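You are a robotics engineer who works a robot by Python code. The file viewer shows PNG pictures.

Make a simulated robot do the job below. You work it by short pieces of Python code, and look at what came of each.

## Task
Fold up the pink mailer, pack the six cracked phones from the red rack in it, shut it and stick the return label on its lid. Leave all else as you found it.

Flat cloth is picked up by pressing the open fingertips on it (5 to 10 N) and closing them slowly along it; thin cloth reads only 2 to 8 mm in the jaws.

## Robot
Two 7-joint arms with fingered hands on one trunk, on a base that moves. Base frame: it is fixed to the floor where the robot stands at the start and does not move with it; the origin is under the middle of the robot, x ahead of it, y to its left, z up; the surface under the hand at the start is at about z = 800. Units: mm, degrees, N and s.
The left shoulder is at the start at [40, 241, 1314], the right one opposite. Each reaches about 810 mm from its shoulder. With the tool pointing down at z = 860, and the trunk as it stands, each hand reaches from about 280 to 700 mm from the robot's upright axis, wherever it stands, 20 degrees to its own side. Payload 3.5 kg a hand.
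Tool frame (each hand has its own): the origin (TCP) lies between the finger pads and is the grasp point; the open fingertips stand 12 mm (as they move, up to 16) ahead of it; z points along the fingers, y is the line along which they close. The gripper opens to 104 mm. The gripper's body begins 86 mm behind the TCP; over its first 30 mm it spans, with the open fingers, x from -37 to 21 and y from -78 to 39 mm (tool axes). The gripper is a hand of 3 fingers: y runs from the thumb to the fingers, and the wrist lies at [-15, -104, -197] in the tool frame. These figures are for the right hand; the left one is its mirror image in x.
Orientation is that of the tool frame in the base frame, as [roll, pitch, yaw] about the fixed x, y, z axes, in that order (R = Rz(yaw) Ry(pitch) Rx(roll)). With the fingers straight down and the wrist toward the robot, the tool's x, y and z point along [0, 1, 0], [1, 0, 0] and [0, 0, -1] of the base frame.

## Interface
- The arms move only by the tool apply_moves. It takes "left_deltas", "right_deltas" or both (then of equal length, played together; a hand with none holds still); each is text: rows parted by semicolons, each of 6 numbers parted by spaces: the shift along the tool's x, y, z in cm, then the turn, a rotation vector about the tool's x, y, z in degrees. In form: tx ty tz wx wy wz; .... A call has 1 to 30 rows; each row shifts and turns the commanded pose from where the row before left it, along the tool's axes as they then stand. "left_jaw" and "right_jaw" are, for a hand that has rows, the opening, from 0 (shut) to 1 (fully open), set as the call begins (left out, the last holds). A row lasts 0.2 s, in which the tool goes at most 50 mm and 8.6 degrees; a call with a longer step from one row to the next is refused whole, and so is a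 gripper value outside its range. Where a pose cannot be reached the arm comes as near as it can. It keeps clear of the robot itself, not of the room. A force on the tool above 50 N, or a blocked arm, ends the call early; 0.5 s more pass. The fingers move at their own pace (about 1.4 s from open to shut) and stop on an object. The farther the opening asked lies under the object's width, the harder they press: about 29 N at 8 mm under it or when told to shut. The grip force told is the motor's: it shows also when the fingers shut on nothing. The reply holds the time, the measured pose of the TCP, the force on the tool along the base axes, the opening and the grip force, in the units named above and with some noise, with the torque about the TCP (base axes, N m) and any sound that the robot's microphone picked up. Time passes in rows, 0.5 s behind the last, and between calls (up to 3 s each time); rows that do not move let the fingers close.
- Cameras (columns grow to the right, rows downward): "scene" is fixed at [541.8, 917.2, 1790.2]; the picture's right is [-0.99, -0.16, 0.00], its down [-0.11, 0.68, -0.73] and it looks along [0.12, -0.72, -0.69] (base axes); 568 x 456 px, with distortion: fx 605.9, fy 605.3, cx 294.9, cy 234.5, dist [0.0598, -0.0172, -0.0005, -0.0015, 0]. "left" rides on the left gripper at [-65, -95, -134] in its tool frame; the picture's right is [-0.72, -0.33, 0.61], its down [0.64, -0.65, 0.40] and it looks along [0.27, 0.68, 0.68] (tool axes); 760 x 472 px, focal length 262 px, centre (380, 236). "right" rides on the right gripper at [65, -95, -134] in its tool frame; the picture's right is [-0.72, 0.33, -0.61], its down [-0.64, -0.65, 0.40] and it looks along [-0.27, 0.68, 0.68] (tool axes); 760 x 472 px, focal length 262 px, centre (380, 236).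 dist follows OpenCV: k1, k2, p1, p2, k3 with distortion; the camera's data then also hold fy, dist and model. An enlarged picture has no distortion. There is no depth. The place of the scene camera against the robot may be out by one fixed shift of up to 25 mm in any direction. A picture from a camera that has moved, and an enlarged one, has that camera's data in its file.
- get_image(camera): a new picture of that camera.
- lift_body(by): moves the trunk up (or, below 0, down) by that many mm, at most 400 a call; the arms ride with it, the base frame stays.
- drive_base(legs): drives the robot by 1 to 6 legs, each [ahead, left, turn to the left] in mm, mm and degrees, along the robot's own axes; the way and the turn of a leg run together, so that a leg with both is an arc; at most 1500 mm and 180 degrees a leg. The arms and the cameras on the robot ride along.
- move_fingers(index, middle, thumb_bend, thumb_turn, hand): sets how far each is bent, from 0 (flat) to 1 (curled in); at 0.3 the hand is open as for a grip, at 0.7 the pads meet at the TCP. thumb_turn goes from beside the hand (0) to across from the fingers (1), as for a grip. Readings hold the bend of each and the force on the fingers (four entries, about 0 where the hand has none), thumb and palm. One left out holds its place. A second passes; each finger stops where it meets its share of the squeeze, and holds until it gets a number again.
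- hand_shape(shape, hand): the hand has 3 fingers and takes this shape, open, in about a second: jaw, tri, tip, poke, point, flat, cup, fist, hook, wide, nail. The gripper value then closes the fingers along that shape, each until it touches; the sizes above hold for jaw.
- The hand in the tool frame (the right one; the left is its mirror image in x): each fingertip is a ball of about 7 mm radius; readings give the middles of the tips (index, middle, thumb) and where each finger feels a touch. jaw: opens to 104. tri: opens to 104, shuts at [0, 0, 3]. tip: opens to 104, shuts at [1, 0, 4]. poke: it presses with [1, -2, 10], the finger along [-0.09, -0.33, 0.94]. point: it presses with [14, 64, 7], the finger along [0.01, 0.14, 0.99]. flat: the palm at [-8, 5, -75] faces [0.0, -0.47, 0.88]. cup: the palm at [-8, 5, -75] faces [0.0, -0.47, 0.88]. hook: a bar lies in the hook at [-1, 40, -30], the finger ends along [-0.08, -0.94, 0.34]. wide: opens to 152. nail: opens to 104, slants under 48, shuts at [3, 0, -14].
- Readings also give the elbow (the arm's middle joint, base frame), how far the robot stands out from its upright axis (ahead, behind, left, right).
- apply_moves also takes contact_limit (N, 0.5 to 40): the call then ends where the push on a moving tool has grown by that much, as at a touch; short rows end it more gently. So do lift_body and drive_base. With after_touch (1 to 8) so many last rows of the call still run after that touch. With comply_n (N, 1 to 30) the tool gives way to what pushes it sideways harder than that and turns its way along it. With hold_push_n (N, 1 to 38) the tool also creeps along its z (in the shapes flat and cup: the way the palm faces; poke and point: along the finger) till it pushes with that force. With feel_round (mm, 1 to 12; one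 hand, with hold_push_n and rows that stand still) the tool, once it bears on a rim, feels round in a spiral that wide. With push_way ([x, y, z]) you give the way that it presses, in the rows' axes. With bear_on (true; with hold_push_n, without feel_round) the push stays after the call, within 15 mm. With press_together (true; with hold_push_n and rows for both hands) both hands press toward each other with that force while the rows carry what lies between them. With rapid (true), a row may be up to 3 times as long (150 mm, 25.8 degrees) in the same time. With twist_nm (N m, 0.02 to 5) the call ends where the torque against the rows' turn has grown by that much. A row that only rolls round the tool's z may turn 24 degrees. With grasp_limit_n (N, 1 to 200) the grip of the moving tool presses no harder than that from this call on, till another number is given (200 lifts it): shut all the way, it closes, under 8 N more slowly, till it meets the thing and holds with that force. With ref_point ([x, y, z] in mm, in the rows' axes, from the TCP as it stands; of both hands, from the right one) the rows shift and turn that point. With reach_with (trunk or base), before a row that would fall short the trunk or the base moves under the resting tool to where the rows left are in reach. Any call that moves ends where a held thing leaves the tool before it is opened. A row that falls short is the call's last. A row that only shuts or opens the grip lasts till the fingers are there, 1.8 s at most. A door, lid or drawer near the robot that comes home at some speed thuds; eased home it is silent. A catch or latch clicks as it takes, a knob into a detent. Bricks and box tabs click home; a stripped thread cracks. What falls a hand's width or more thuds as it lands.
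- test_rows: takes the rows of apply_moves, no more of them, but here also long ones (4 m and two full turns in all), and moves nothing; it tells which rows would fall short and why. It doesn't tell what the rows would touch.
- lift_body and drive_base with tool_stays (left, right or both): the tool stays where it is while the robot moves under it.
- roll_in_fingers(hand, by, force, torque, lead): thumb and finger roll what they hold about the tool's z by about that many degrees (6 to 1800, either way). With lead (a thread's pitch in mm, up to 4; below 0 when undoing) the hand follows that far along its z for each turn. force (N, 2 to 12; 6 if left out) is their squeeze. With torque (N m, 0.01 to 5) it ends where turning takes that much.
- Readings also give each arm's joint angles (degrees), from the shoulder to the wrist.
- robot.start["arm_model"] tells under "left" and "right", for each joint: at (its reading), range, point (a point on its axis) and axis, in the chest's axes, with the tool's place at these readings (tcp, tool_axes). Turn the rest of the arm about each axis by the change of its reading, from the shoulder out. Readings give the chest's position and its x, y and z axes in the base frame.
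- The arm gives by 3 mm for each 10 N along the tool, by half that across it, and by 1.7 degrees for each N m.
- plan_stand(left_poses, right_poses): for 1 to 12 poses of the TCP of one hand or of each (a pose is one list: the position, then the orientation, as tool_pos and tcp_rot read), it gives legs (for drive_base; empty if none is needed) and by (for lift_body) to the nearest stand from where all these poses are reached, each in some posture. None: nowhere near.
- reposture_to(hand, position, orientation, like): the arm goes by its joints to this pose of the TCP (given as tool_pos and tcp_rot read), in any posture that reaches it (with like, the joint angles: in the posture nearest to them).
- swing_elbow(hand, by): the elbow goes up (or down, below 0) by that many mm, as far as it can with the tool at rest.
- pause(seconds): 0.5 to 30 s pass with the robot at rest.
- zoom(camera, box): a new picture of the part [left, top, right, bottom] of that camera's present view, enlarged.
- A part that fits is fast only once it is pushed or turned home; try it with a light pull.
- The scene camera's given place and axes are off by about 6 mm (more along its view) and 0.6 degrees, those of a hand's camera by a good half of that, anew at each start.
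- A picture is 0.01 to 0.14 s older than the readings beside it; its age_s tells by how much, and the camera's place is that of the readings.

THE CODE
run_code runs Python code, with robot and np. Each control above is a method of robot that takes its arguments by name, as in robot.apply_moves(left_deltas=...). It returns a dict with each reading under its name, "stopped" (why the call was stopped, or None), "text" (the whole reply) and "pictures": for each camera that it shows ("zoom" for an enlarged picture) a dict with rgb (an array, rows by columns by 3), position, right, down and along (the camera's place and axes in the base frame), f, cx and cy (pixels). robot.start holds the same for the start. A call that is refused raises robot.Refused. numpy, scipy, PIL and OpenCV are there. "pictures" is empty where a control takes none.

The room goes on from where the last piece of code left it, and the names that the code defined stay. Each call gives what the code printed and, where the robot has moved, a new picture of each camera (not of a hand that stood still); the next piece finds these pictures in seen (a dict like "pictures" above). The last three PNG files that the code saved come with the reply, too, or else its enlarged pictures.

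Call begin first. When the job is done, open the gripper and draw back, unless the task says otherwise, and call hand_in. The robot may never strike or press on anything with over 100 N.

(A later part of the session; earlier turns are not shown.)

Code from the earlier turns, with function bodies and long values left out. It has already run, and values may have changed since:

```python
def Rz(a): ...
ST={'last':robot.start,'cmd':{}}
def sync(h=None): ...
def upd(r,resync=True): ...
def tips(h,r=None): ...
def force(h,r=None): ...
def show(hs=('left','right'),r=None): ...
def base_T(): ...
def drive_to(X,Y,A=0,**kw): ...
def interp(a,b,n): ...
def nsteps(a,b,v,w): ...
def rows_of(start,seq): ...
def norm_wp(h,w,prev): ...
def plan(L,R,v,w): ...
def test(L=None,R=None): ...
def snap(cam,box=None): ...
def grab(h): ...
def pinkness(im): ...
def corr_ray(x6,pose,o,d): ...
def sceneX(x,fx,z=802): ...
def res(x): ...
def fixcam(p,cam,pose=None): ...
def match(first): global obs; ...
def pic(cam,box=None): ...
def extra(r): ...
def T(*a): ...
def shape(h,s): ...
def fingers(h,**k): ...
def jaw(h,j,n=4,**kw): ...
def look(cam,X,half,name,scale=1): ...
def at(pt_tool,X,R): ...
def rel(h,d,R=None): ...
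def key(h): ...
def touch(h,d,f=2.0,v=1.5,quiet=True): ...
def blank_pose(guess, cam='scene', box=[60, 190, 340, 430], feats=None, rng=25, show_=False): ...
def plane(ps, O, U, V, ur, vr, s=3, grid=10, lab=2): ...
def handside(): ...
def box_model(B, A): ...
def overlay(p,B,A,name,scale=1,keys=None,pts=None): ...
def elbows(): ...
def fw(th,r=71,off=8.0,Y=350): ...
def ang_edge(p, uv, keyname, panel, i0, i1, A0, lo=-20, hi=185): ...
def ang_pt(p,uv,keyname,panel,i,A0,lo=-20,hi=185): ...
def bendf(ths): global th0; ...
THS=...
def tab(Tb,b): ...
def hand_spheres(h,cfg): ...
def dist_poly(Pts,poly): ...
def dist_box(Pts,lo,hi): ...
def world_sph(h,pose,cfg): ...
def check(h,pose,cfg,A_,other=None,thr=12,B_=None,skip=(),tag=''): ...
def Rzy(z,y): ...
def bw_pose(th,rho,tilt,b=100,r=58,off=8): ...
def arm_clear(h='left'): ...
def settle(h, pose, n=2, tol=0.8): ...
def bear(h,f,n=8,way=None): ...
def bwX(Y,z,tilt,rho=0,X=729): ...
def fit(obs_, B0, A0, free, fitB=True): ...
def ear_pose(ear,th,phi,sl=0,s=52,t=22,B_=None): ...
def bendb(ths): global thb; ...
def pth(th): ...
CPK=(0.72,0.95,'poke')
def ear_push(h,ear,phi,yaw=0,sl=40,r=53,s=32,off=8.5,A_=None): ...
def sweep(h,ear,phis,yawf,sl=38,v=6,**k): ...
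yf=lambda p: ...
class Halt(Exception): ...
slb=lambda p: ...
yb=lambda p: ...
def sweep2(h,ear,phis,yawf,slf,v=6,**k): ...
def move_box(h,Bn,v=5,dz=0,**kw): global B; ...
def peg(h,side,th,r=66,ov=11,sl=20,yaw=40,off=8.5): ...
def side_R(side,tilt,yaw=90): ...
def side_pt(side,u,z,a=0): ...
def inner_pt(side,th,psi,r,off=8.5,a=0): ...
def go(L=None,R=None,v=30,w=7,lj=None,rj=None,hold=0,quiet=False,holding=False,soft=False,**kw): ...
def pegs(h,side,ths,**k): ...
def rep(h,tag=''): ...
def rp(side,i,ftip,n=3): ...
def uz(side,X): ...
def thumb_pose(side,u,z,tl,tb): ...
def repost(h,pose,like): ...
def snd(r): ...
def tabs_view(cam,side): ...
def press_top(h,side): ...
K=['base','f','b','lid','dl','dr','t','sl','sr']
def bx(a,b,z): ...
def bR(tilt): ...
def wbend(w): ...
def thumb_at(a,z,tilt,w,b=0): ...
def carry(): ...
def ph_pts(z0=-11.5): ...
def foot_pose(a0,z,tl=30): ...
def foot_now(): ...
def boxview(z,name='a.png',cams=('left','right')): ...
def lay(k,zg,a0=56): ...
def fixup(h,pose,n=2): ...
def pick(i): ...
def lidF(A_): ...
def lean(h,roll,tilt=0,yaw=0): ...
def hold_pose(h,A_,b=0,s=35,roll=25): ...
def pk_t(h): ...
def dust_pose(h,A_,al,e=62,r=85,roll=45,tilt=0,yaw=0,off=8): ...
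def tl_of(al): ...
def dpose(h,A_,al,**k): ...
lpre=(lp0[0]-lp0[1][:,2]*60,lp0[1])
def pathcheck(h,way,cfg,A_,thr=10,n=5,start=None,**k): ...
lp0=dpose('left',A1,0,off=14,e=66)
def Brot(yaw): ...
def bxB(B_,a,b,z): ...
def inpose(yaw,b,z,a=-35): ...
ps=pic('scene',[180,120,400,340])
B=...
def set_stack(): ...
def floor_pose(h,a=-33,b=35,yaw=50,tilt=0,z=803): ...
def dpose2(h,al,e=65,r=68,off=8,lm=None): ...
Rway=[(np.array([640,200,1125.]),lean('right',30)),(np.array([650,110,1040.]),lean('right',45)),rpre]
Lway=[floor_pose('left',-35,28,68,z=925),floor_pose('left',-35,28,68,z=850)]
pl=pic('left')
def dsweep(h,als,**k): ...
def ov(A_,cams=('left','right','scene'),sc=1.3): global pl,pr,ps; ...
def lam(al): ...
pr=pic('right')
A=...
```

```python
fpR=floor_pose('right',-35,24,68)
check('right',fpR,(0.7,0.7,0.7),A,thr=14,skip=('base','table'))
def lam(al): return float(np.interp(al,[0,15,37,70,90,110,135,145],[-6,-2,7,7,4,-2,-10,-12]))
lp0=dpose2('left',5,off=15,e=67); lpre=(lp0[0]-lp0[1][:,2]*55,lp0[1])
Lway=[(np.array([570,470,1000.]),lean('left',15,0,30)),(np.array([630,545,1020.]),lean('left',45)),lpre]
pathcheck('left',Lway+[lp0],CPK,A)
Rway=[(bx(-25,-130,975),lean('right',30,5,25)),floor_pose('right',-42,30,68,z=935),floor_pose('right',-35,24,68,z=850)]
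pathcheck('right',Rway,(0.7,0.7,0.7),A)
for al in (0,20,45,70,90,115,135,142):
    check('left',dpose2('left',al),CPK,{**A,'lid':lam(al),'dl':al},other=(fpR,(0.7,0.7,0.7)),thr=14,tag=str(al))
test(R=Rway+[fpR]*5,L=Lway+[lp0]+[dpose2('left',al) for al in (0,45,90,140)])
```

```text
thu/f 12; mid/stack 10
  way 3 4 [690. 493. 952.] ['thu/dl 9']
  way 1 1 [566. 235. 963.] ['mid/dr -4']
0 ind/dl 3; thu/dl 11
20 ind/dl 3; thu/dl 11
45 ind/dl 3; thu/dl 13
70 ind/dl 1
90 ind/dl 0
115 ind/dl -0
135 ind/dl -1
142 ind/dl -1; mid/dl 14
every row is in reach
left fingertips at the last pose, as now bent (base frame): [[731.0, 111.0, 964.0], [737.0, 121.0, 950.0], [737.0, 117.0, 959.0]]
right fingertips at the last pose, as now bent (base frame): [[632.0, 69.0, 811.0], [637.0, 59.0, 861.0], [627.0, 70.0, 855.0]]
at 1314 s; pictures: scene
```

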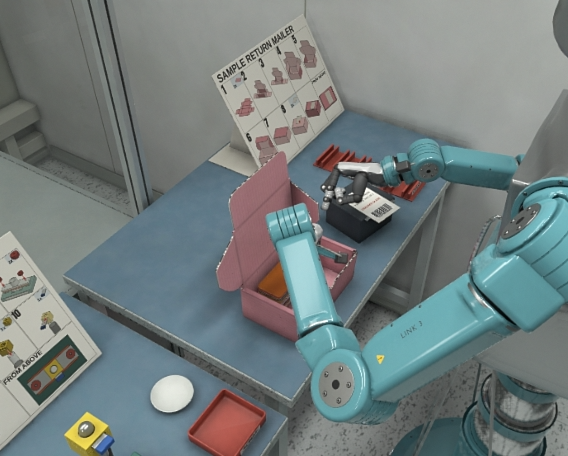

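```python
go(L=Lway[0],v=25,quiet=True); shape('left','poke'); go(L=Lway[1:],v=25,quiet=True); fixup('left',lpre); arm_clear('left')
Rway=[(bx(-60,-140,975),lean('right',30,5,25)),floor_pose('right',-55,35,68,z=935),floor_pose('right',-35,24,68,z=905)]
pathcheck('right',Rway[1:],(0.7,0.7,0.7),A,start=Rway[0])
go(R=Rway[0],v=20,quiet=True); shape('right','jaw'); jaw('right',0.0,6,grasp_limit_n=40)
go(R=Rway[1:],v=20,w=6,quiet=True); fixup('right',Rway[2]); arm_clear('right')
r=go(R=floor_pose('right',-35,24,68,z=810),v=5,contact_limit=3); print(r['right_joint angles'])
if r['stopped']: raise Halt('early touch')
r=touch('right',(0,0,-14),f=3); print(tips('right'))
r=bear('right',24); 
r=go(L=lp0,v=8,quiet=True); show()
ov(A,('left','scene'))
```

```text
left elbow [ 311.  665. 1087.] wrist [ 588.  700. 1095.] {'tower': 69}
right elbow [ 400.  -42. 1102.] wrist [ 539.  200. 1114.] {}
R p [564.3 301.  821.3] z [-0.  0. -1.] y [ 0.39  0.92 -0.  ] F [-0.2 -0.5 -0.3] w 0.0 gf 28.9 ff [0.0, 0.0, 0.1, 0.0, 0.0, 0.1]
  stop: None ['stops so far: 1']
[44.3, 12.4, -71.2, 75.5, 49.6, -46.0, -11.8]
  (touch)
[[559.49 308.11 809.91]
 [577.17 298.31 810.48]
 [566.46 301.23 812.1 ]]
L p [690.  492.3 951.2] z [-0.01 -0.78 -0.62] y [ 1.   -0.02  0.  ] F [ 0.4 -0.7  0. ] w 0.0 gf 0.0 ff [0.1, 0.0, 0.1, 0.1, 0.0, 0.0]
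R p [565.4 305.6 812.7] z [ 0.    0.01 -1.  ] y [0.39 0.92 0.01] F [-4.2 -2.9 22.6] w 0.0 gf 28.7 ff [0.1, 0.0, 0.1, 0.0, 0.0, 0.1]
  stop: None ['right_still pressing with: 24', 'stops so far: 1']
at 1346 s; pictures: scene, right, left, a.png, b.png
```

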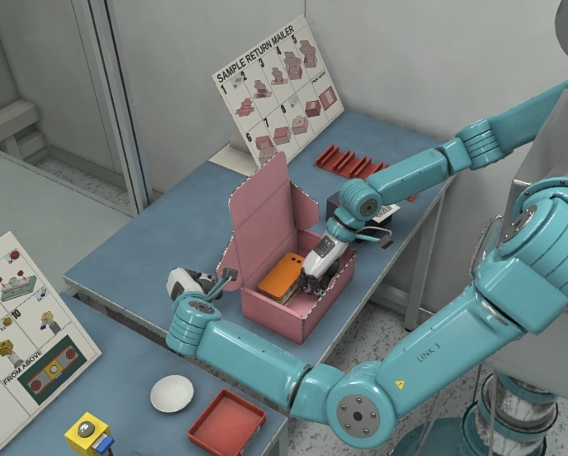

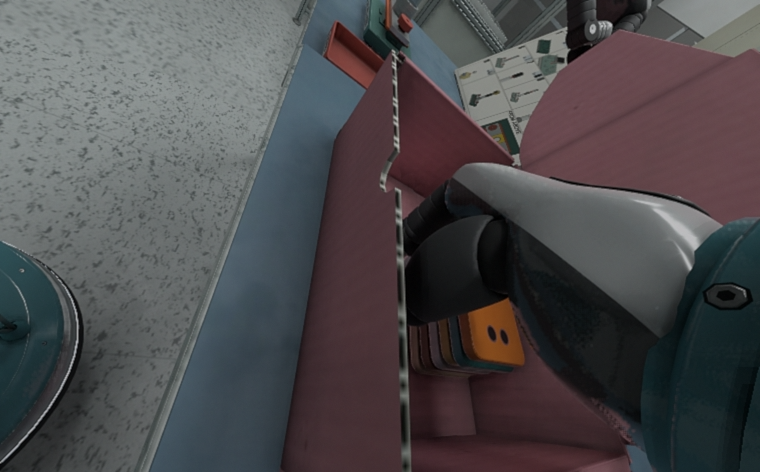

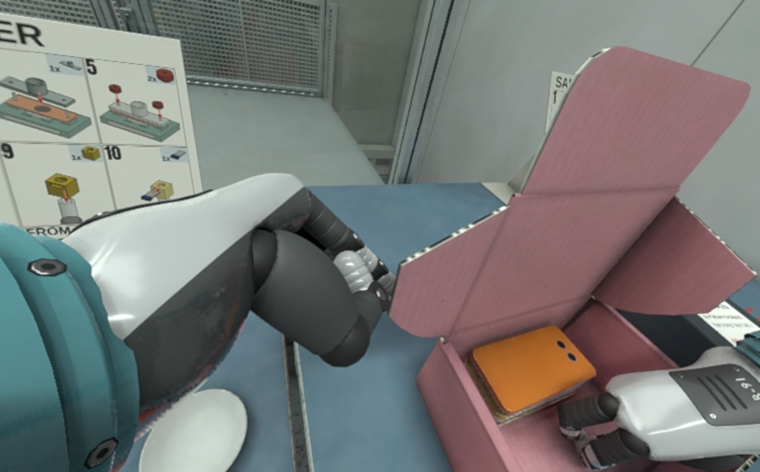

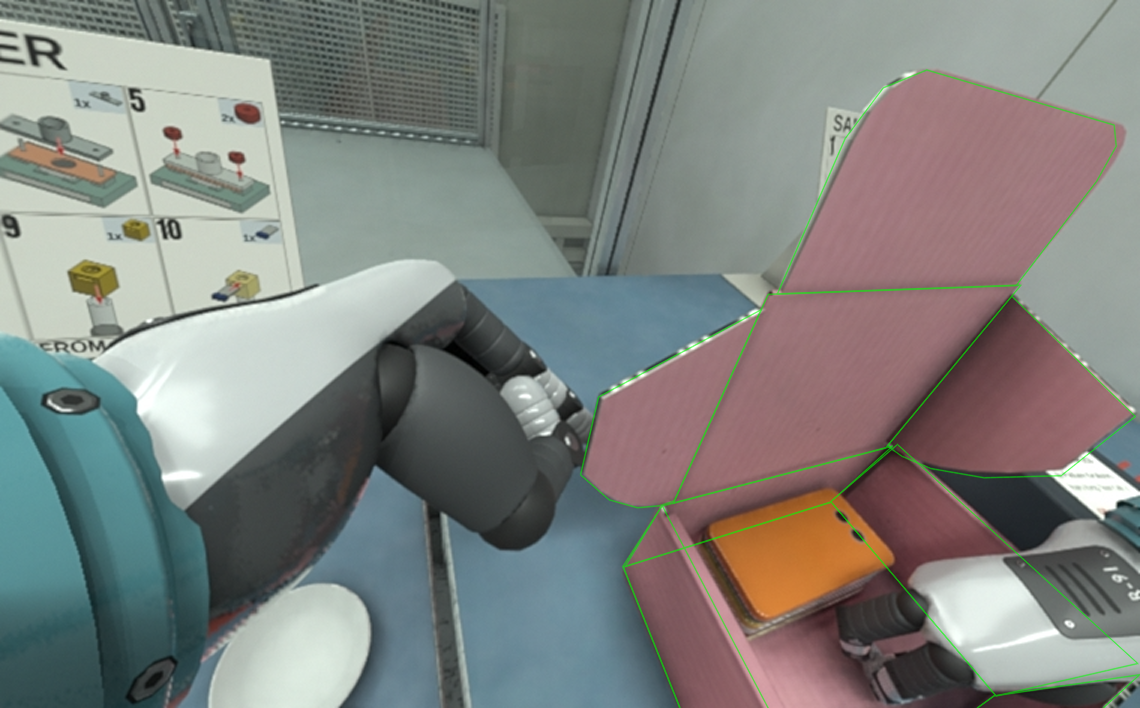

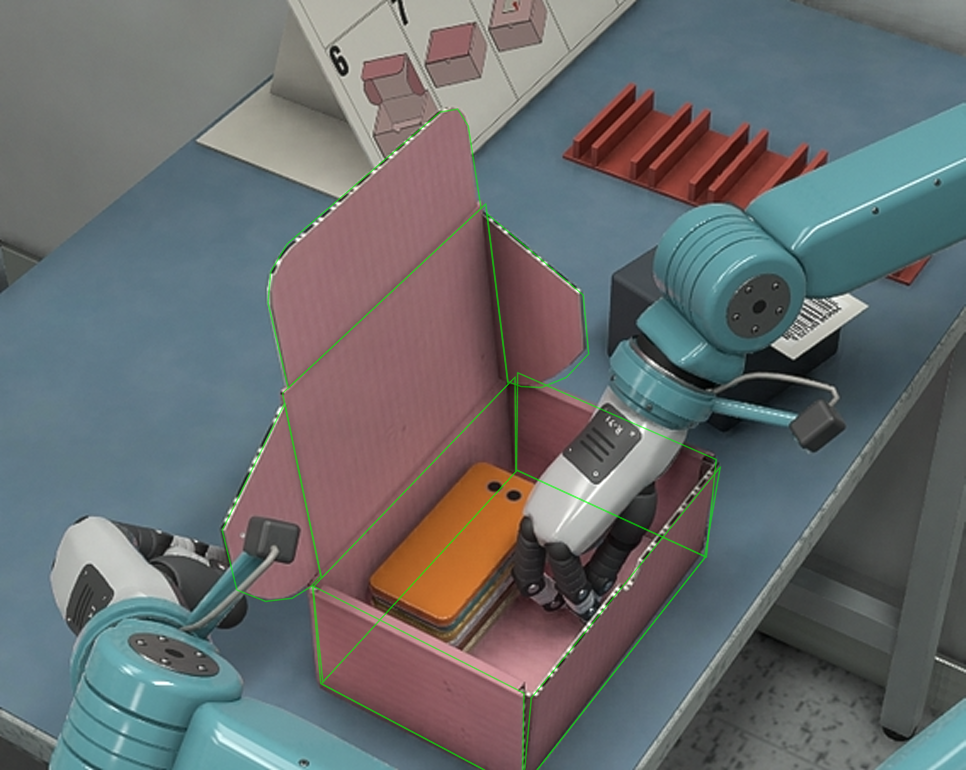

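```python
for als in ([6,12,18,27,37,45],[55,65,72],[80,88,95]):
    r=dsweep('left',als,e=64)
    if np.linalg.norm(force('left'))>5: break
ov({**A,'lid':lam(als[-1]),'dl':als[-1]},('left','scene'))
```

```text
45 F [1.5 1.  0.5] [-3.7 -1.9 22.6] [1.9, 0.0, 0.0, 0.1, 0.0, 0.0] None
72 F [1.1 1.2 0.9] [-3.4 -2.5 22.2] [1.4, 0.0, 0.0, 0.1, 0.0, 0.0] None
95 F [-0.   1.2  0.1] [-4.2 -2.8 23.3] [1.3, 0.0, 0.1, 0.0, 0.1, 0.0] None
at 1353 s; pictures: scene, left, a.png, b.png
```

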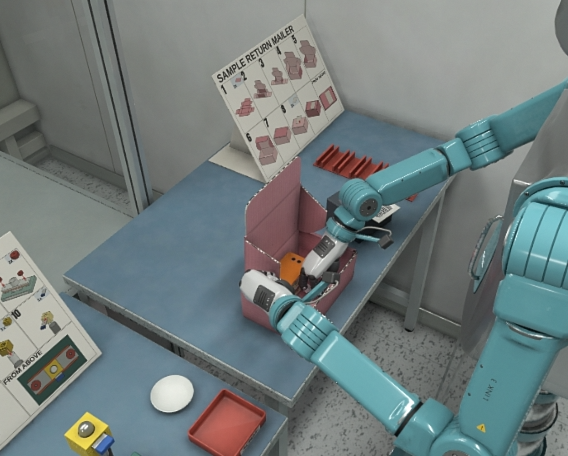

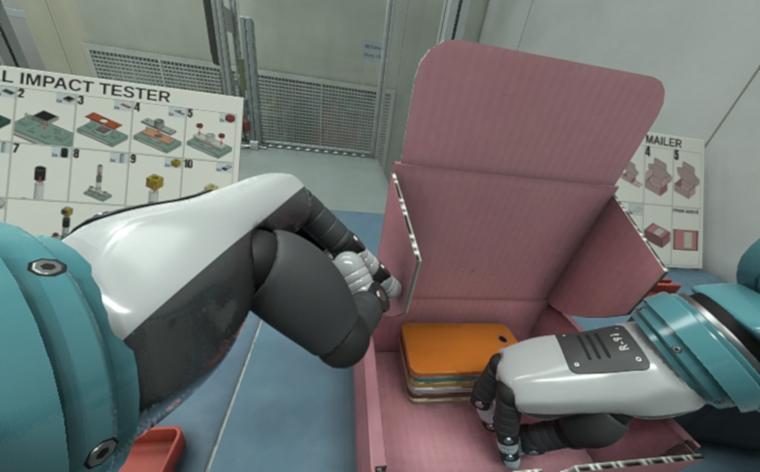

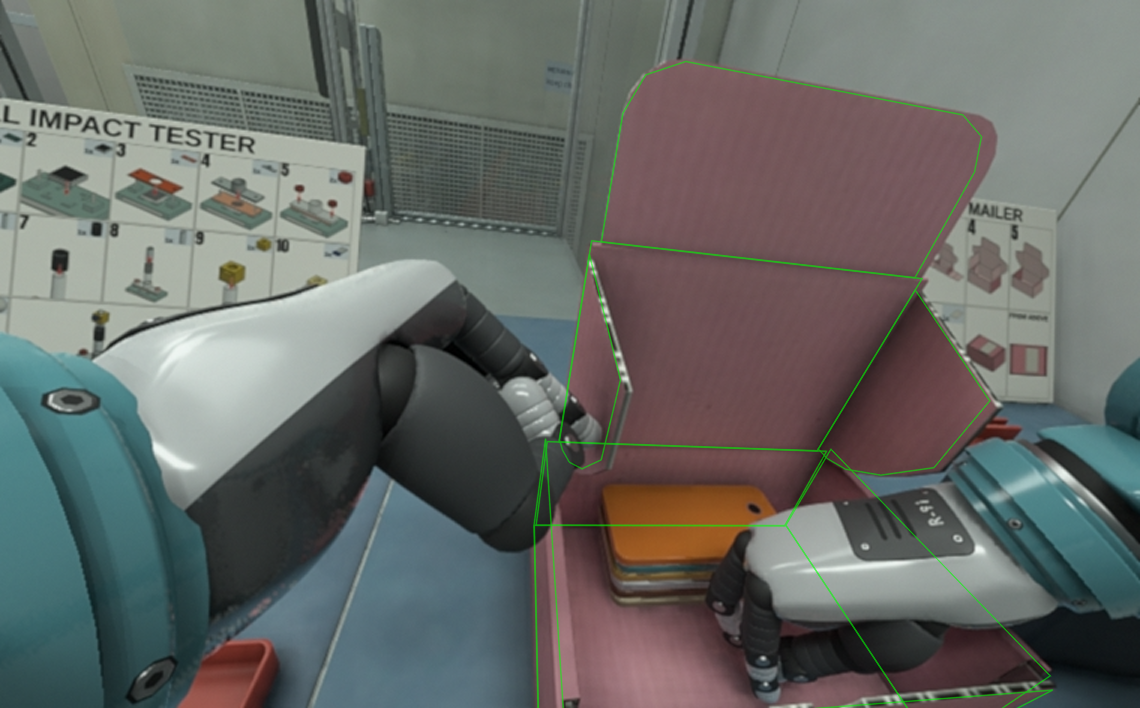

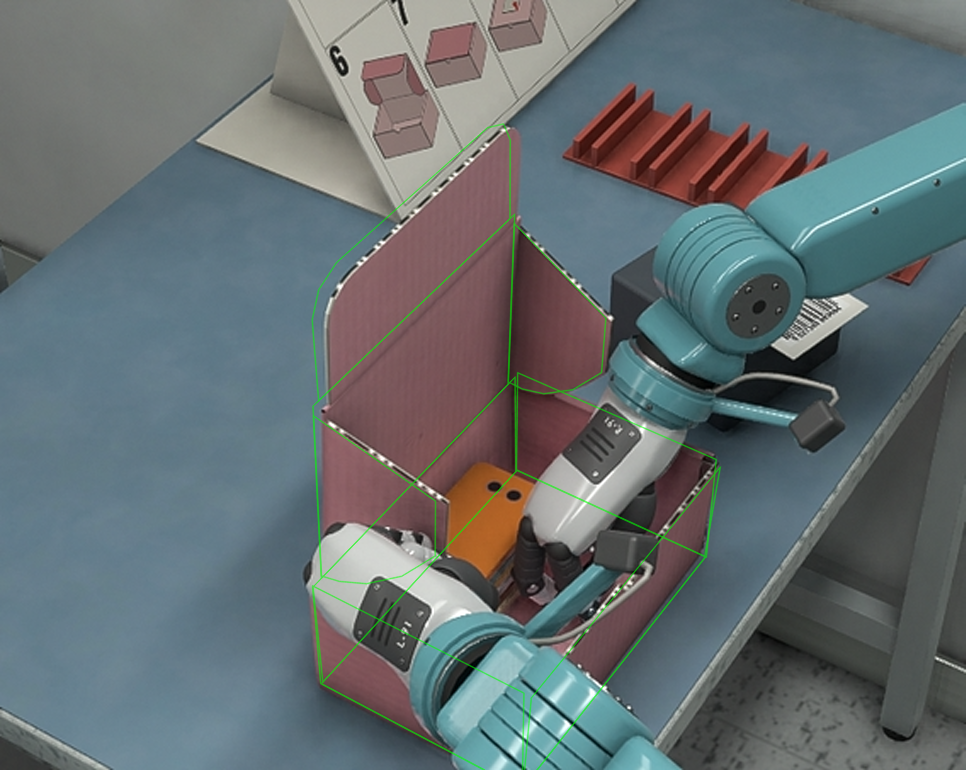

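```python
dsweep('left',[103,110,118,126,133,138],e=61)
r=go(L=[dpose2('left',al,e=62,lm=l) for al,l in ((123,-8),(108,-5),(93,-3),(76,-3))],v=5,w=3,quiet=True)
ov({**A,'lid':-5,'dl':97},('left','scene'))
```

```text
138 F [-0.5  2.2  0.2] [-3.  -2.  22.6] [2.4, 0.0, 0.0, 0.1, 0.0, 0.0] None
at 1360 s; pictures: scene, left, a.png, b.png
```

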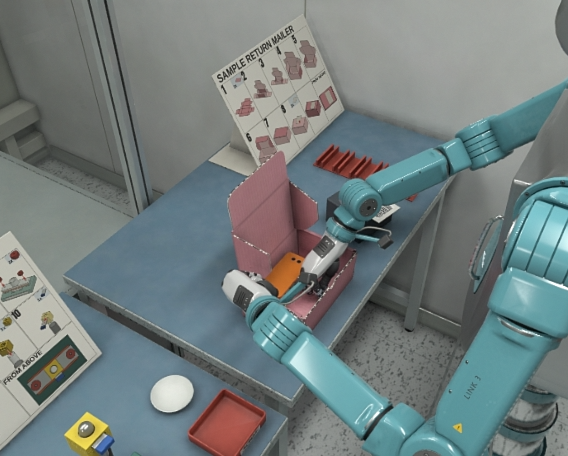

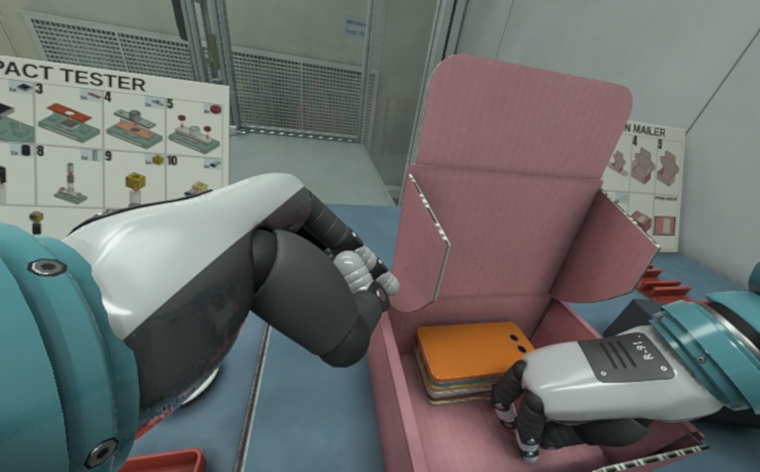

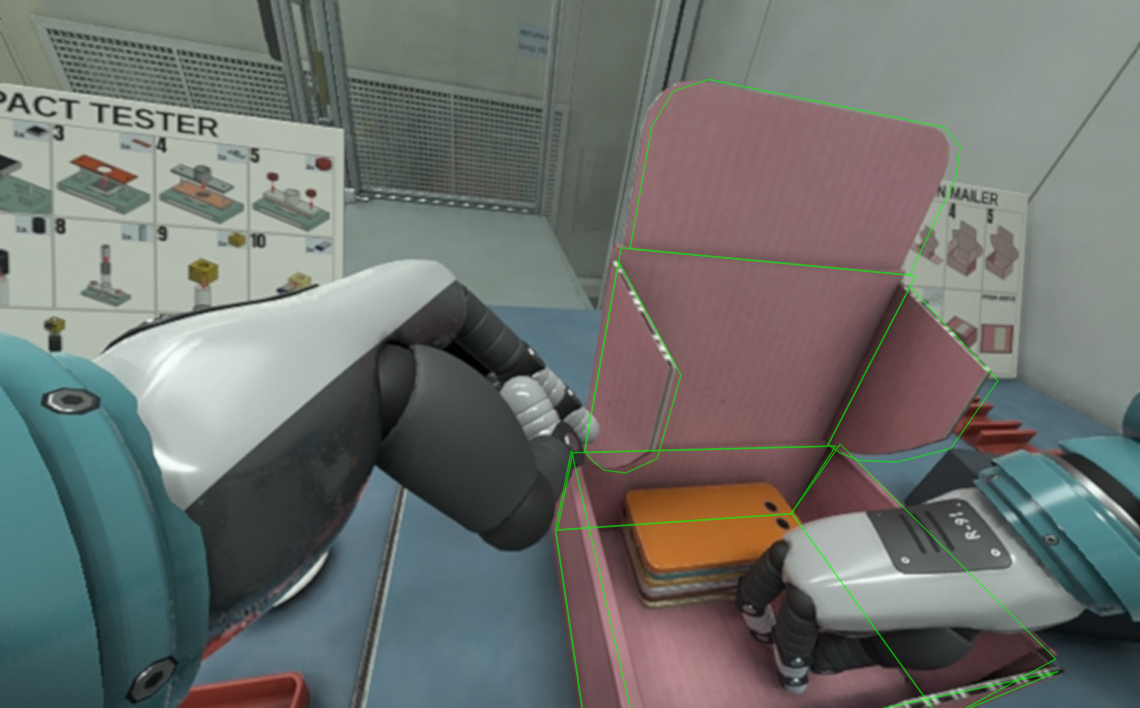

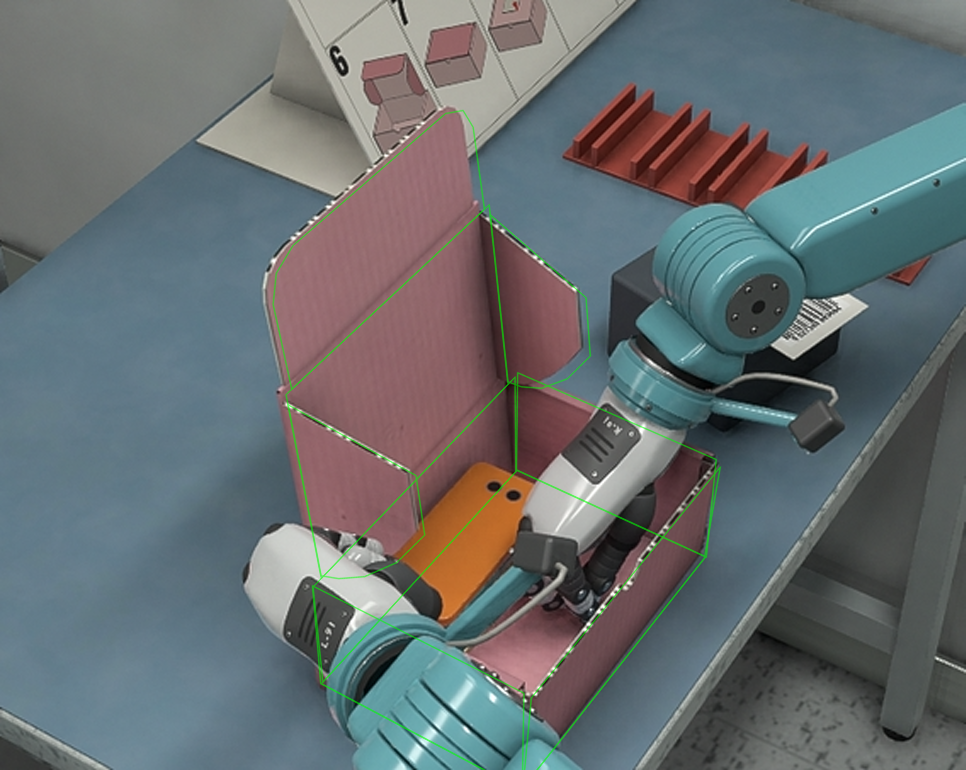

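```python
_,A=fit([(pl,1.5,673,366,'dl',5),(pl,1.5,653,452,'dl',4),(pl,1.5,618,245,'lid',2),(pl,1.5,989,371,'dr',5),(pl,1.5,905,271,'lid',1),(ps,1.7,410,472,'dl',5),(ps,1.7,579,291,'dr',5),(ps,1.7,280,391,'lid',2),(ps,1.7,400,150,'t',(3,4))],B,{**A,'dl':96},['lid','dl','dr','t'],fitB=False)
def unbear(h,d=(0,0,1),dist=22):
    sync(h); go(**{key(h):rel(h,np.array(d)*dist)},v=3,quiet=True,soft=True); upd(robot.pause(seconds=0.5),False); sync(h)
p,R=ST['cmd']['left']; go(L=[(p+[-15,30,25],R),(np.array([570,500,1060.]),lean('left',20,0,10))],v=20,quiet=True)
unbear('right')
go(R=[floor_pose('right',-38,24,68,z=925),(bx(-75,-70,985),lean('right',0,25,35))],v=15,quiet=True)
r=shape('right','point'); print(r['right_bend'],r['right_fingertips'],THS)
drive_to(90,270); show()
```

```text
B [599.4 324.6  -1. ] {'lid': -7.1, 'dl': 95.6, 'dr': 101.4, 't': 3.0} res [0.7 0.6 0.4 0.7 2.1 1.3 0.8 0.9 0. ]
R p [565.4 302.1 822.8] z [-0.  0. -1.] y [0.39 0.92 0.  ] F [-0.   0.6 -0.3] w 0.0 gf 28.7 ff [0.1, 0.0, 0.0, 0.1, 0.0, 0.0]
  stop: None ['stops so far: 1']
[0.27, 0.98, 1.0, 0.64] [[14.3, 64.4, -1.0], [-10.1, -7.7, -55.3], [19.4, 34.0, -28.7]] {'nail': [(0, -48, -56), (0, -58, -23), (0, -31, -14)], 'flat': [(35, 5, -80), (42, 38, -58), (41, 56, -47)], 'side': [(55, -35, -95), (88, -36, -88), (107, -30, -80)], 'poke': [(0, -46, -54), (3, -22, -27), (6, -3, -42)], 'point': [(8, -18, -55), (14, 10, -29), (18, 30, -26)]}
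base [ 83.39 265.73   0.45] None ['stops so far: 1']
L p [ 525.1  510.9 1059.8] z [-0.06 -0.34 -0.94] y [ 0.98 -0.18  0.  ] F [ 0.3 -0.2  0.6] w 0.0 gf 0.0 ff [0.1, 0.1, 0.1, 0.1, 0.0, 0.0]
R p [479.6 270.1 984.5] z [ 0.35  0.24 -0.91] y [0.75 0.51 0.42] F [-0.3  0.3  0.5] w 95.8 gf 0.0 ff [0.0, 0.1, 0.0, 0.0, 0.0, 0.0]
  stop: None ['stops so far: 1']
at 1371 s; pictures: scene, right, left
```

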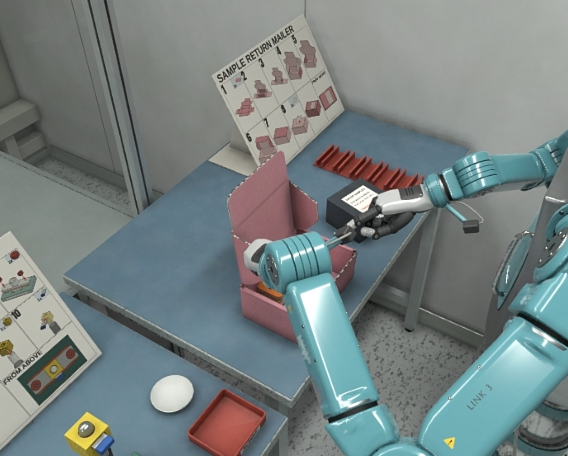

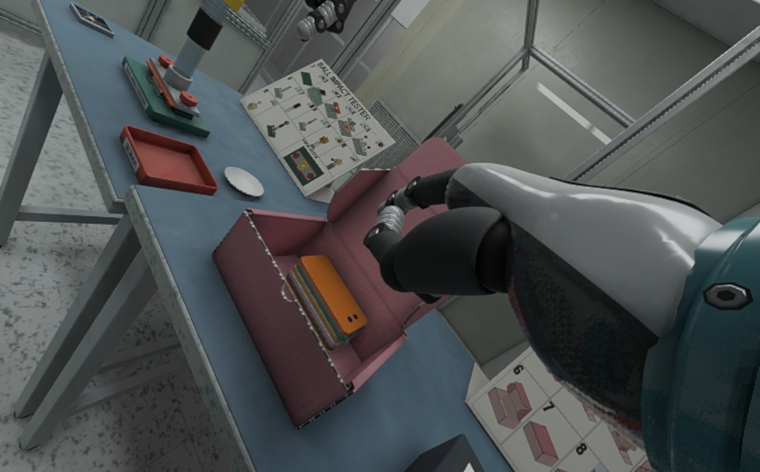

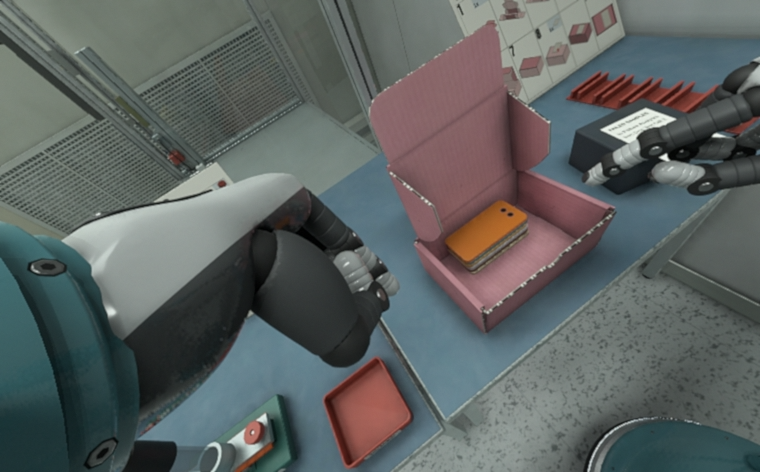

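```python
CPT=(0.27,0.98,'point'); PT=np.array([14.3,64.4,-1.0])
LB=3.0
def brace_pose(l=LB,r=112,b=-8,off=8.5,tilt=72,yaw=15):
    o,d,n,ax=lidF({**A,'lid':l})['lid']; return at(PT,o+d*r+ax*b+n*off,lean('right',0,tilt,yaw))
def tuck_pose(h,l,t,s=65,b=15,off=8,tilt=0,roll=12,yaw=10):
    o,d,n,ax=lidF({**A,'lid':l,'t':t})['t']; return at(pk_t(h),o+d*s+ax*b-n*off,lean(h,roll,tilt,yaw))
bp=brace_pose()
for t in (5,30,60,80,90,97):
    A_={**A,'lid':LB,'t':t}; tp=tuck_pose('left',LB,t,tilt=t*0.15)
    check('right',bp,CPT,A_,thr=12,tag='R%d'%t); check('left',tp,CPK,A_,other=(bp,CPT),thr=14,tag='L%d'%t)
tp0=tuck_pose('left',-7,3,off=16); tpre=(tp0[0]+[0,0,45],tp0[1])
Lway=[(np.array([600,420,1140.]),tp0[1]),tpre]
bpre=(bp[0]-Rz(B[2]+15)[:,0]*110,bp[1])
pathcheck('left',Lway+[tp0],CPK,A); pathcheck('right',[bpre,bp],CPT,A)
test(L=Lway+[tp0,tuck_pose('left',LB,45),tuck_pose('left',LB,97,tilt=15)],R=[bpre,bp,bp,bp,bp])
```

```text
R5 wri/f 1; wri/fr 9; ind/lid -3; wri/sr 10; wri/ir 11
L5 ind/t 4; mid/t 13; thu/t 11
R30 wri/f 1; wri/fr 9; ind/lid -3; wri/sr 10; wri/ir 11
L30 ind/t 5; thu/t 14
R60 wri/f 1; wri/fr 9; ind/lid -3; wri/sr 10; wri/ir 11
L60 ind/t 5
R80 wri/f 1; wri/fr 9; ind/lid -3; wri/sr 10; wri/ir 11
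L80 ind/t 5
R90 wri/f 1; wri/fr 9; ind/lid -3; wri/sr 10; wri/ir 11
L90 ind/t 4
R97 wri/f 1; wri/fr 9; ind/lid -3; ind/t 8; mid/t 12; wri/sr 10; wri/ir 11
L97 ind/t 4
  way 2 3 [ 712.  340. 1094.] ['ind/t 10']
  way 2 4 [ 712.  340. 1085.] ['thu/t 7']
  way 1 4 [644. 297. 934.] ['wri/f 1', 'wri/fr 9']
every row is in reach
left fingertips at the last pose, as now bent (base frame): [[684.0, 90.0, 1018.0], [681.0, 117.0, 1062.0], [674.0, 102.0, 1060.0]]
right fingertips at the last pose, as now bent (base frame): [[729.0, 47.0, 994.0], [650.0, 33.0, 945.0], [694.0, 55.0, 972.0]]
at 1371 s; pictures: scene
```

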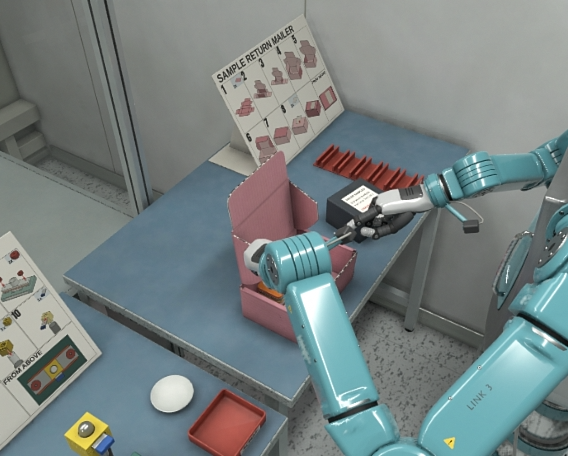

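```python
LB=1.0
bp=brace_pose(LB,tilt=64,r=113)
for t in (5,80,90,97):
    A_={**A,'lid':LB,'t':t}; check('right',bp,CPT,A_,thr=16,tag='R%d'%t)
bpre=(bp[0]-Rz(B[2]+15)[:,0]*90+[0,0,25],bp[1])
pathcheck('right',[bpre,bp],CPT,A)
tp0=tuck_pose('left',-7,3,off=14); tpre=(tp0[0]+[0,0,45],tp0[1])
go(L=[(np.array([600,420,1140.]),tp0[1]),tpre],R=bpre,v=25,quiet=True); fixup('left',tpre); fixup('right',bpre)
arm_clear('right'); arm_clear('left')
r=go(R=bp,v=5,contact_limit=3); r=go(L=tp0,v=5,contact_limit=3)
print(r['right_joint angles'])
ov(A)
```

```text
R5 ind/lid -3
R80 ind/lid -3; ind/t 15
R90 ind/lid -3; ind/t 8; mid/t 11; pal/t 15
R97 ind/lid -3; ind/t 1; mid/t 2; pal/t 8
right elbow [155.  -6. 999.] wrist [343. 205. 956.] {}
left elbow [ 412.  554. 1200.] wrist [ 621.  414. 1320.] {}
R p [640.1 295.6 943.7] z [ 0.88  0.22 -0.43] y [0.42 0.1  0.9 ] F [ 0.3  0.  -0.4] w 95.8 gf 0.0 ff [0.0, 0.1, 0.1, 0.0, 0.1, 0.0]
  stop: None ['stops so far: 1']
L p [ 710.5  338.4 1086.2] z [-0.04 -0.21 -0.98] y [ 0.98 -0.19 -0.  ] F [ 0.3 -0.7  0.4] w 0.0 gf 0.1 ff [0.1, 0.1, 0.0, 0.1, 0.0, 0.0]
  stop: None ['stops so far: 1']
[21.3, 2.9, -51.8, 69.1, -107.7, -40.2, 123.7]
at 1385 s; pictures: scene, right, left, a.png, b.png, c.png
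```

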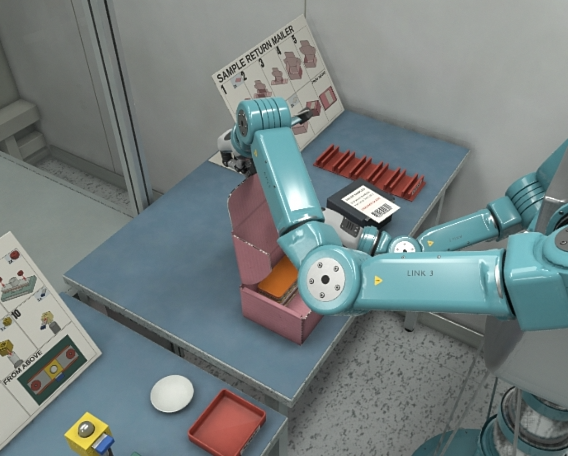

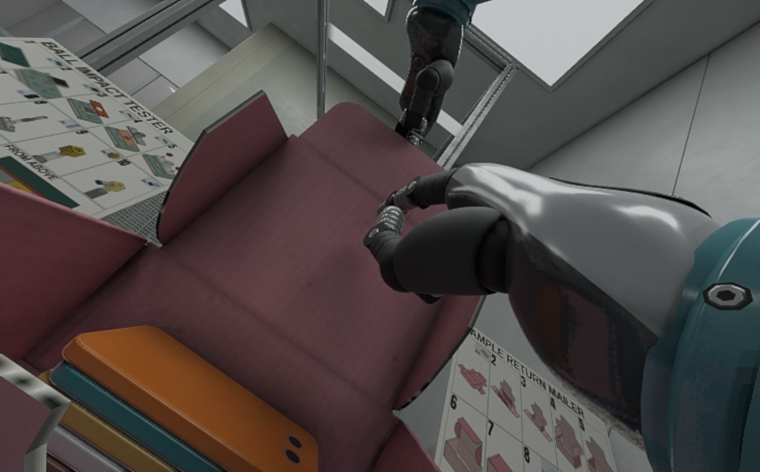

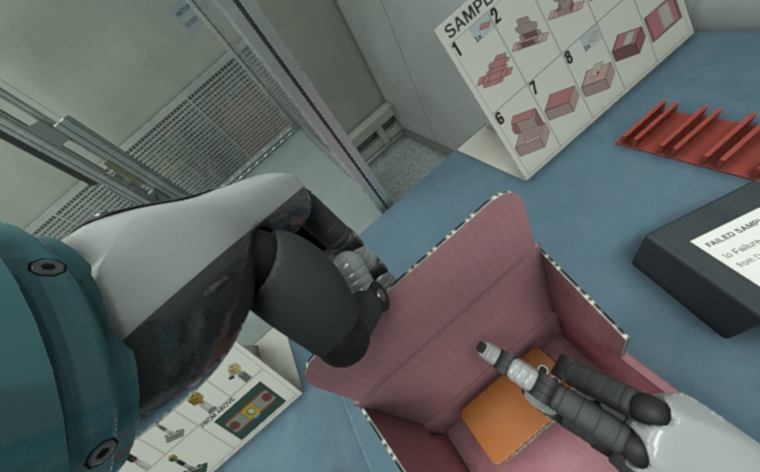

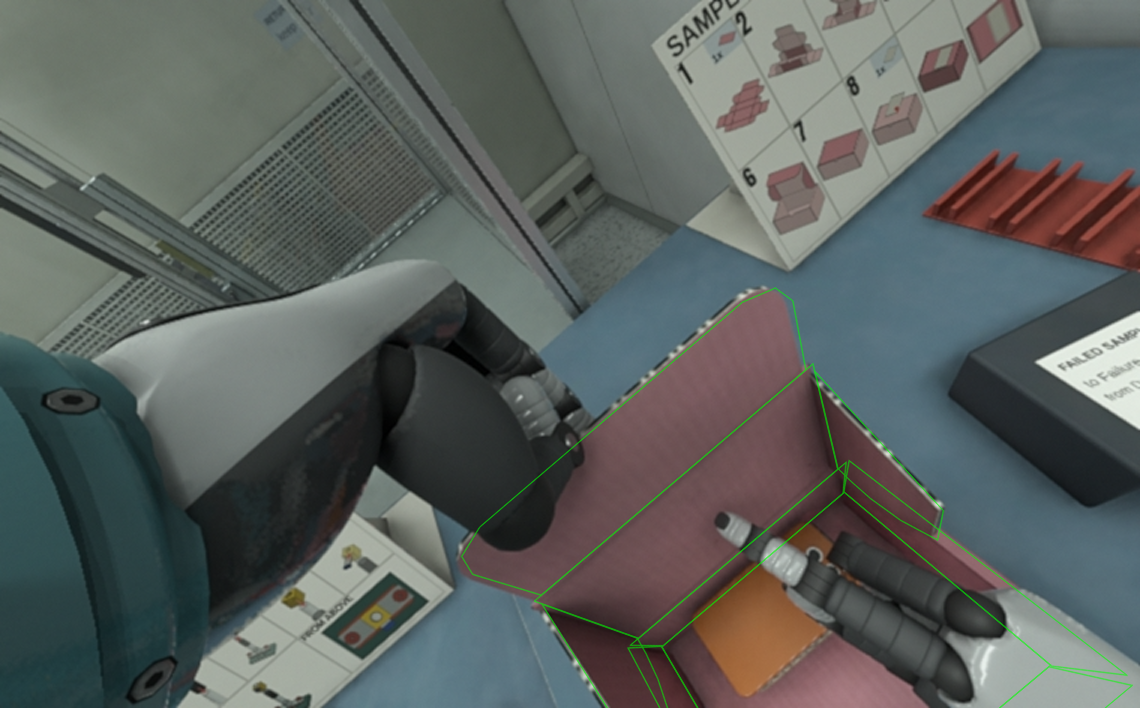

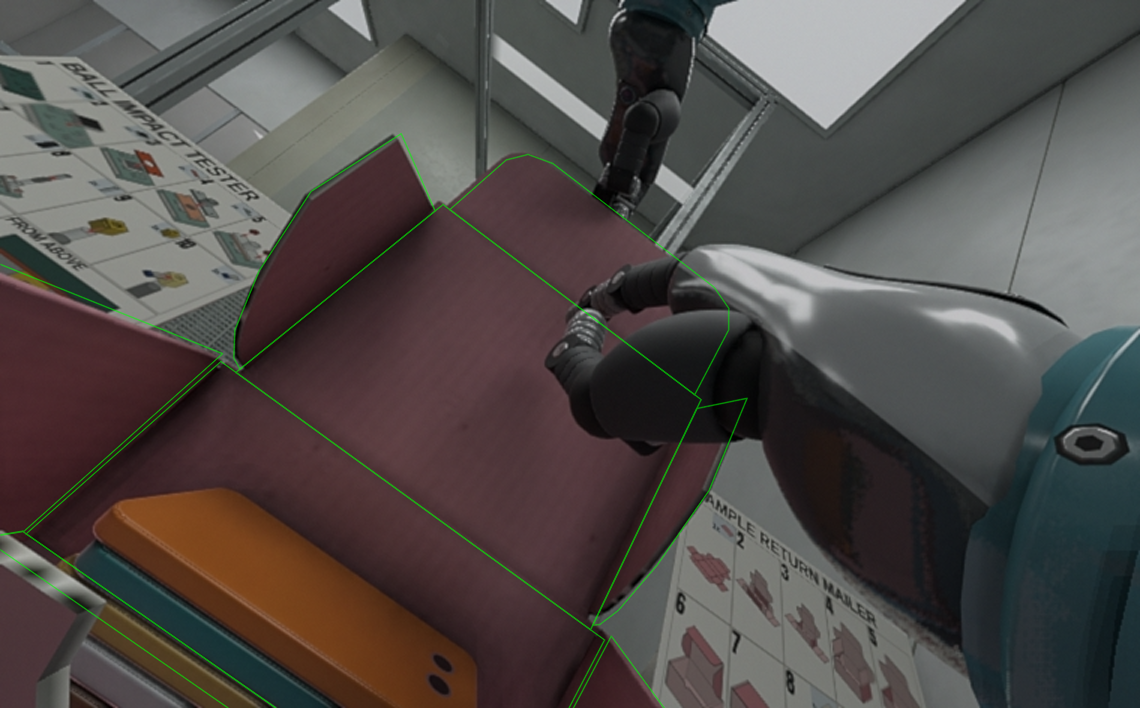

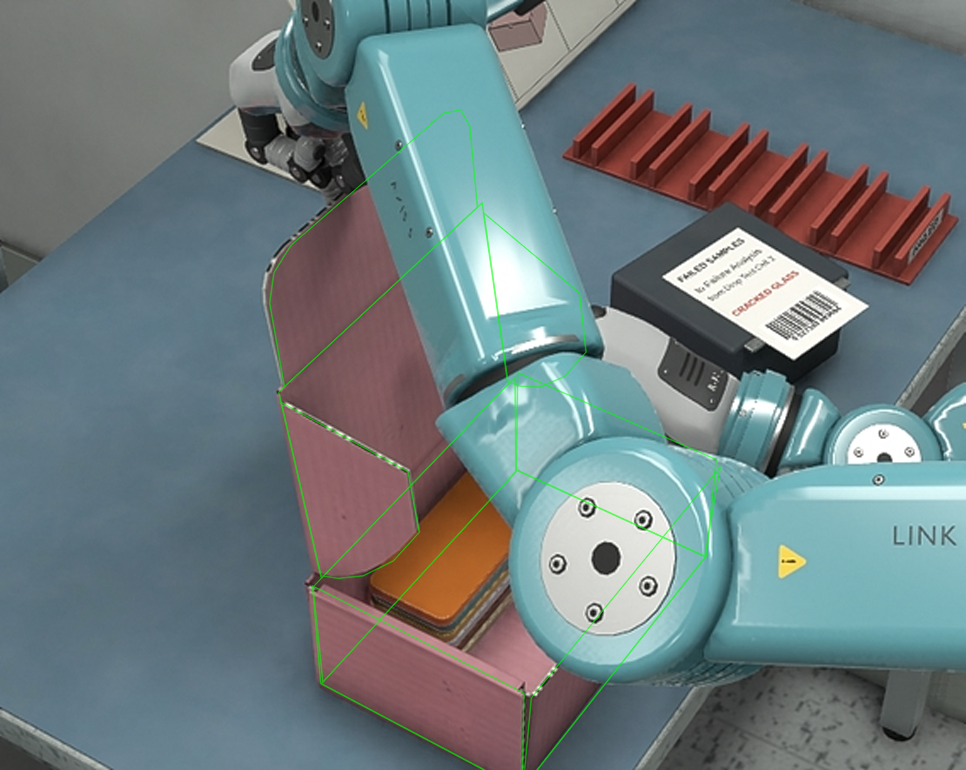

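```python
def tsweep(lts,s=65):
    way=[tuck_pose('left',l,t,s=s,tilt=t*0.15) for l,t in lts]
    r=go(L=way,v=5,w=3,quiet=True); print(lts[-1],'F',force('left').round(1),force('right').round(1),r['left_finger forces'],r['right_finger forces'],snd(r)); return r
tsweep([(-6,3),(-2,5),(1,8),(1,16),(1,25)]); tsweep([(1,33),(1,42),(1,50)])
ov({**A,'lid':1,'t':50},('left','right'))
```

```text
(1, 25) F [ 2.7 -0.2  0.7] [-4.4 -0.3 -0.3] [3.2, 0.0, 0.0, 0.1, 0.0, 0.1] [4.9, 0.1, 0.0, 0.0, 0.0, 0.0] None
(1, 50) F [4.  0.6 0.5] [-6.3 -0.1 -0.9] [3.6, 0.0, 0.0, 0.1, 0.0, 0.0] [5.5, 0.0, 0.0, 0.0, 0.1, 0.0] None
at 1390 s; pictures: scene, left, a.png, b.png
```

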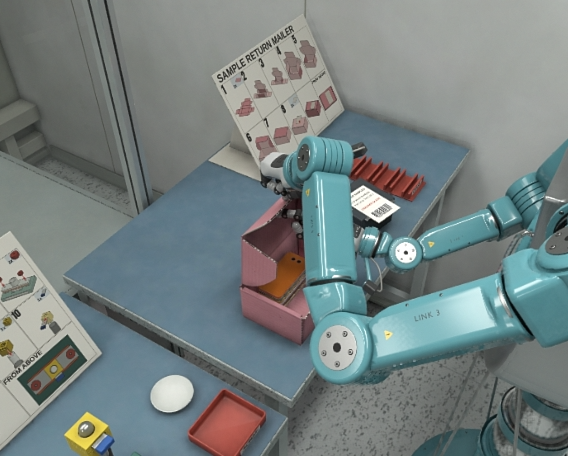

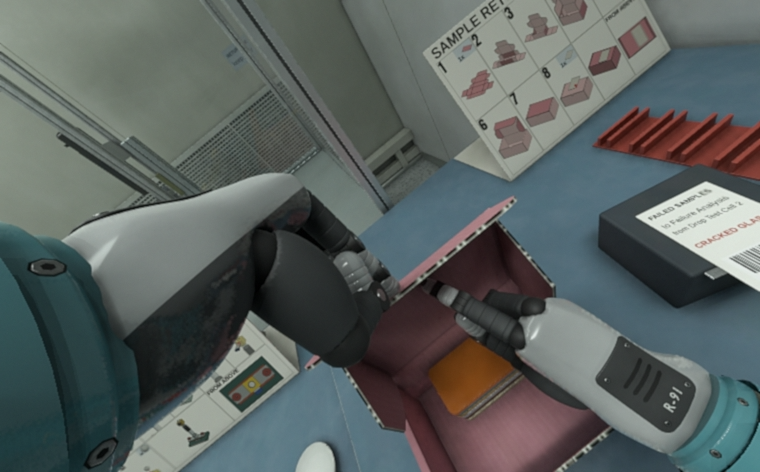

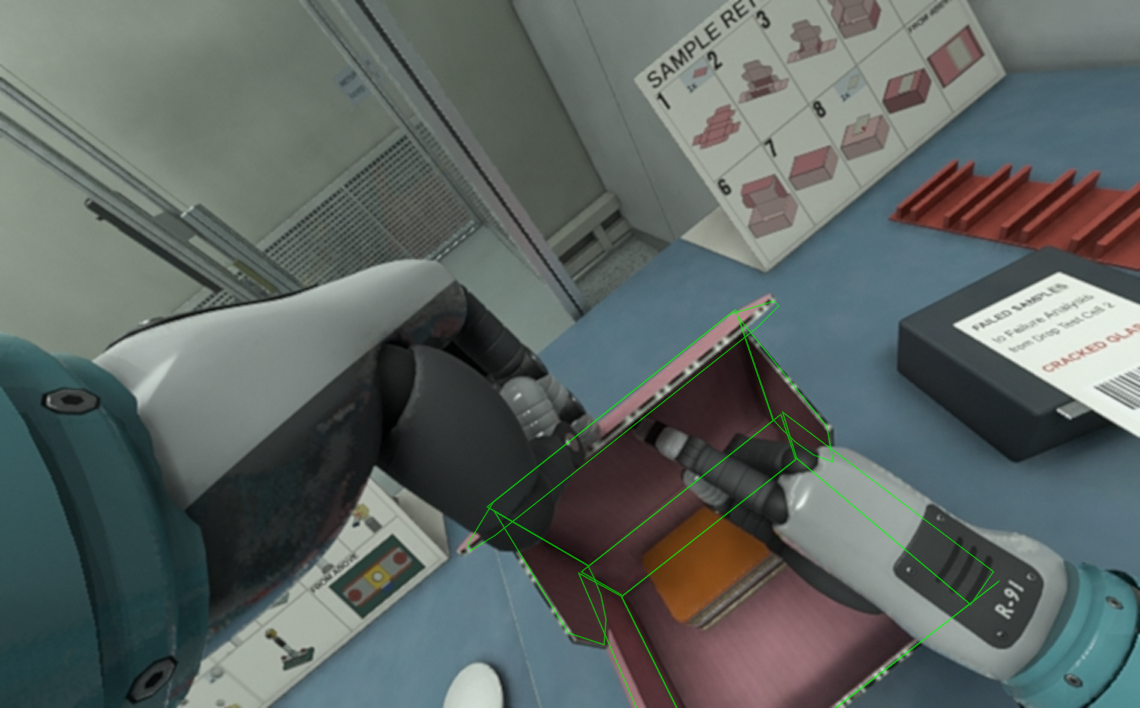

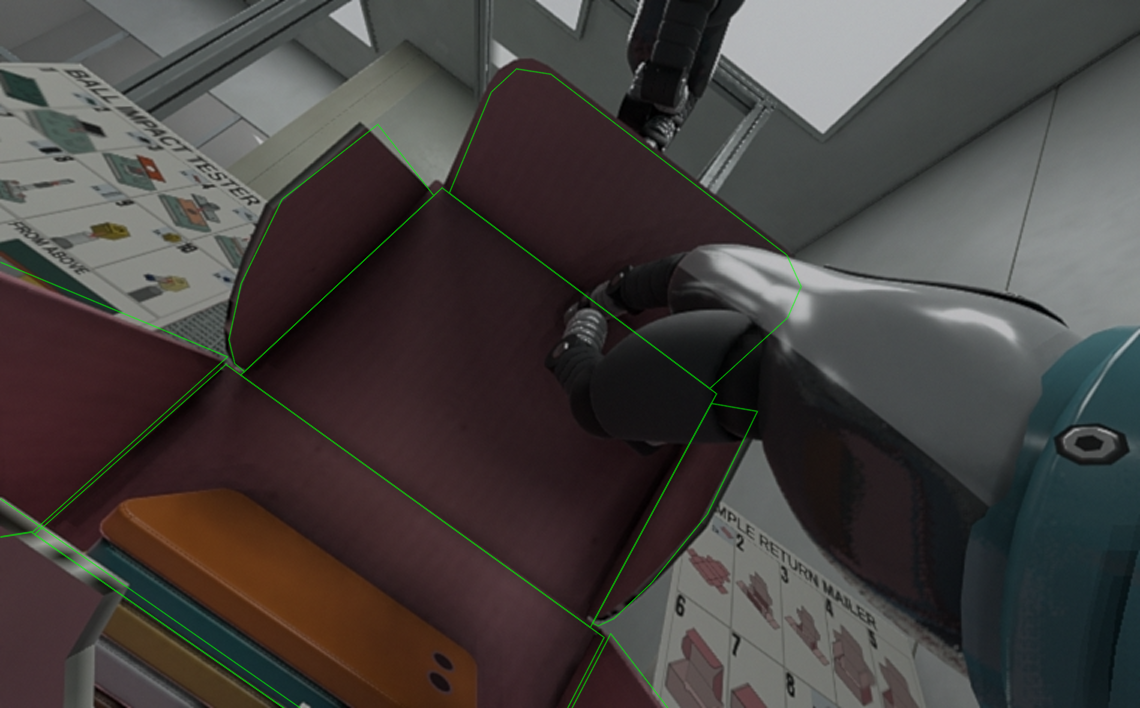

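```python
tsweep([(1,57),(1,65),(1,73)],s=61); tsweep([(1,80),(1,87),(1,93)],s=60)
ov({**A,'lid':1,'t':92})
```

```text
(1, 73) F [0.7 1.4 3.1] [-1.6  0.7 -1.1] [3.4, 0.0, 0.0, 0.0, 0.1, 0.0] [1.5, 0.1, 0.0, 0.0, 0.0, 0.0] None
(1, 93) F [ 1.3 -0.8  3.2] [-3.1  0.2  1. ] [3.1, 0.0, 0.1, 0.0, 0.0, 0.1] [2.1, 0.1, 0.0, 0.0, 0.0, 0.0] None
at 1393 s; pictures: scene, right, left, a.png, b.png, c.png
```

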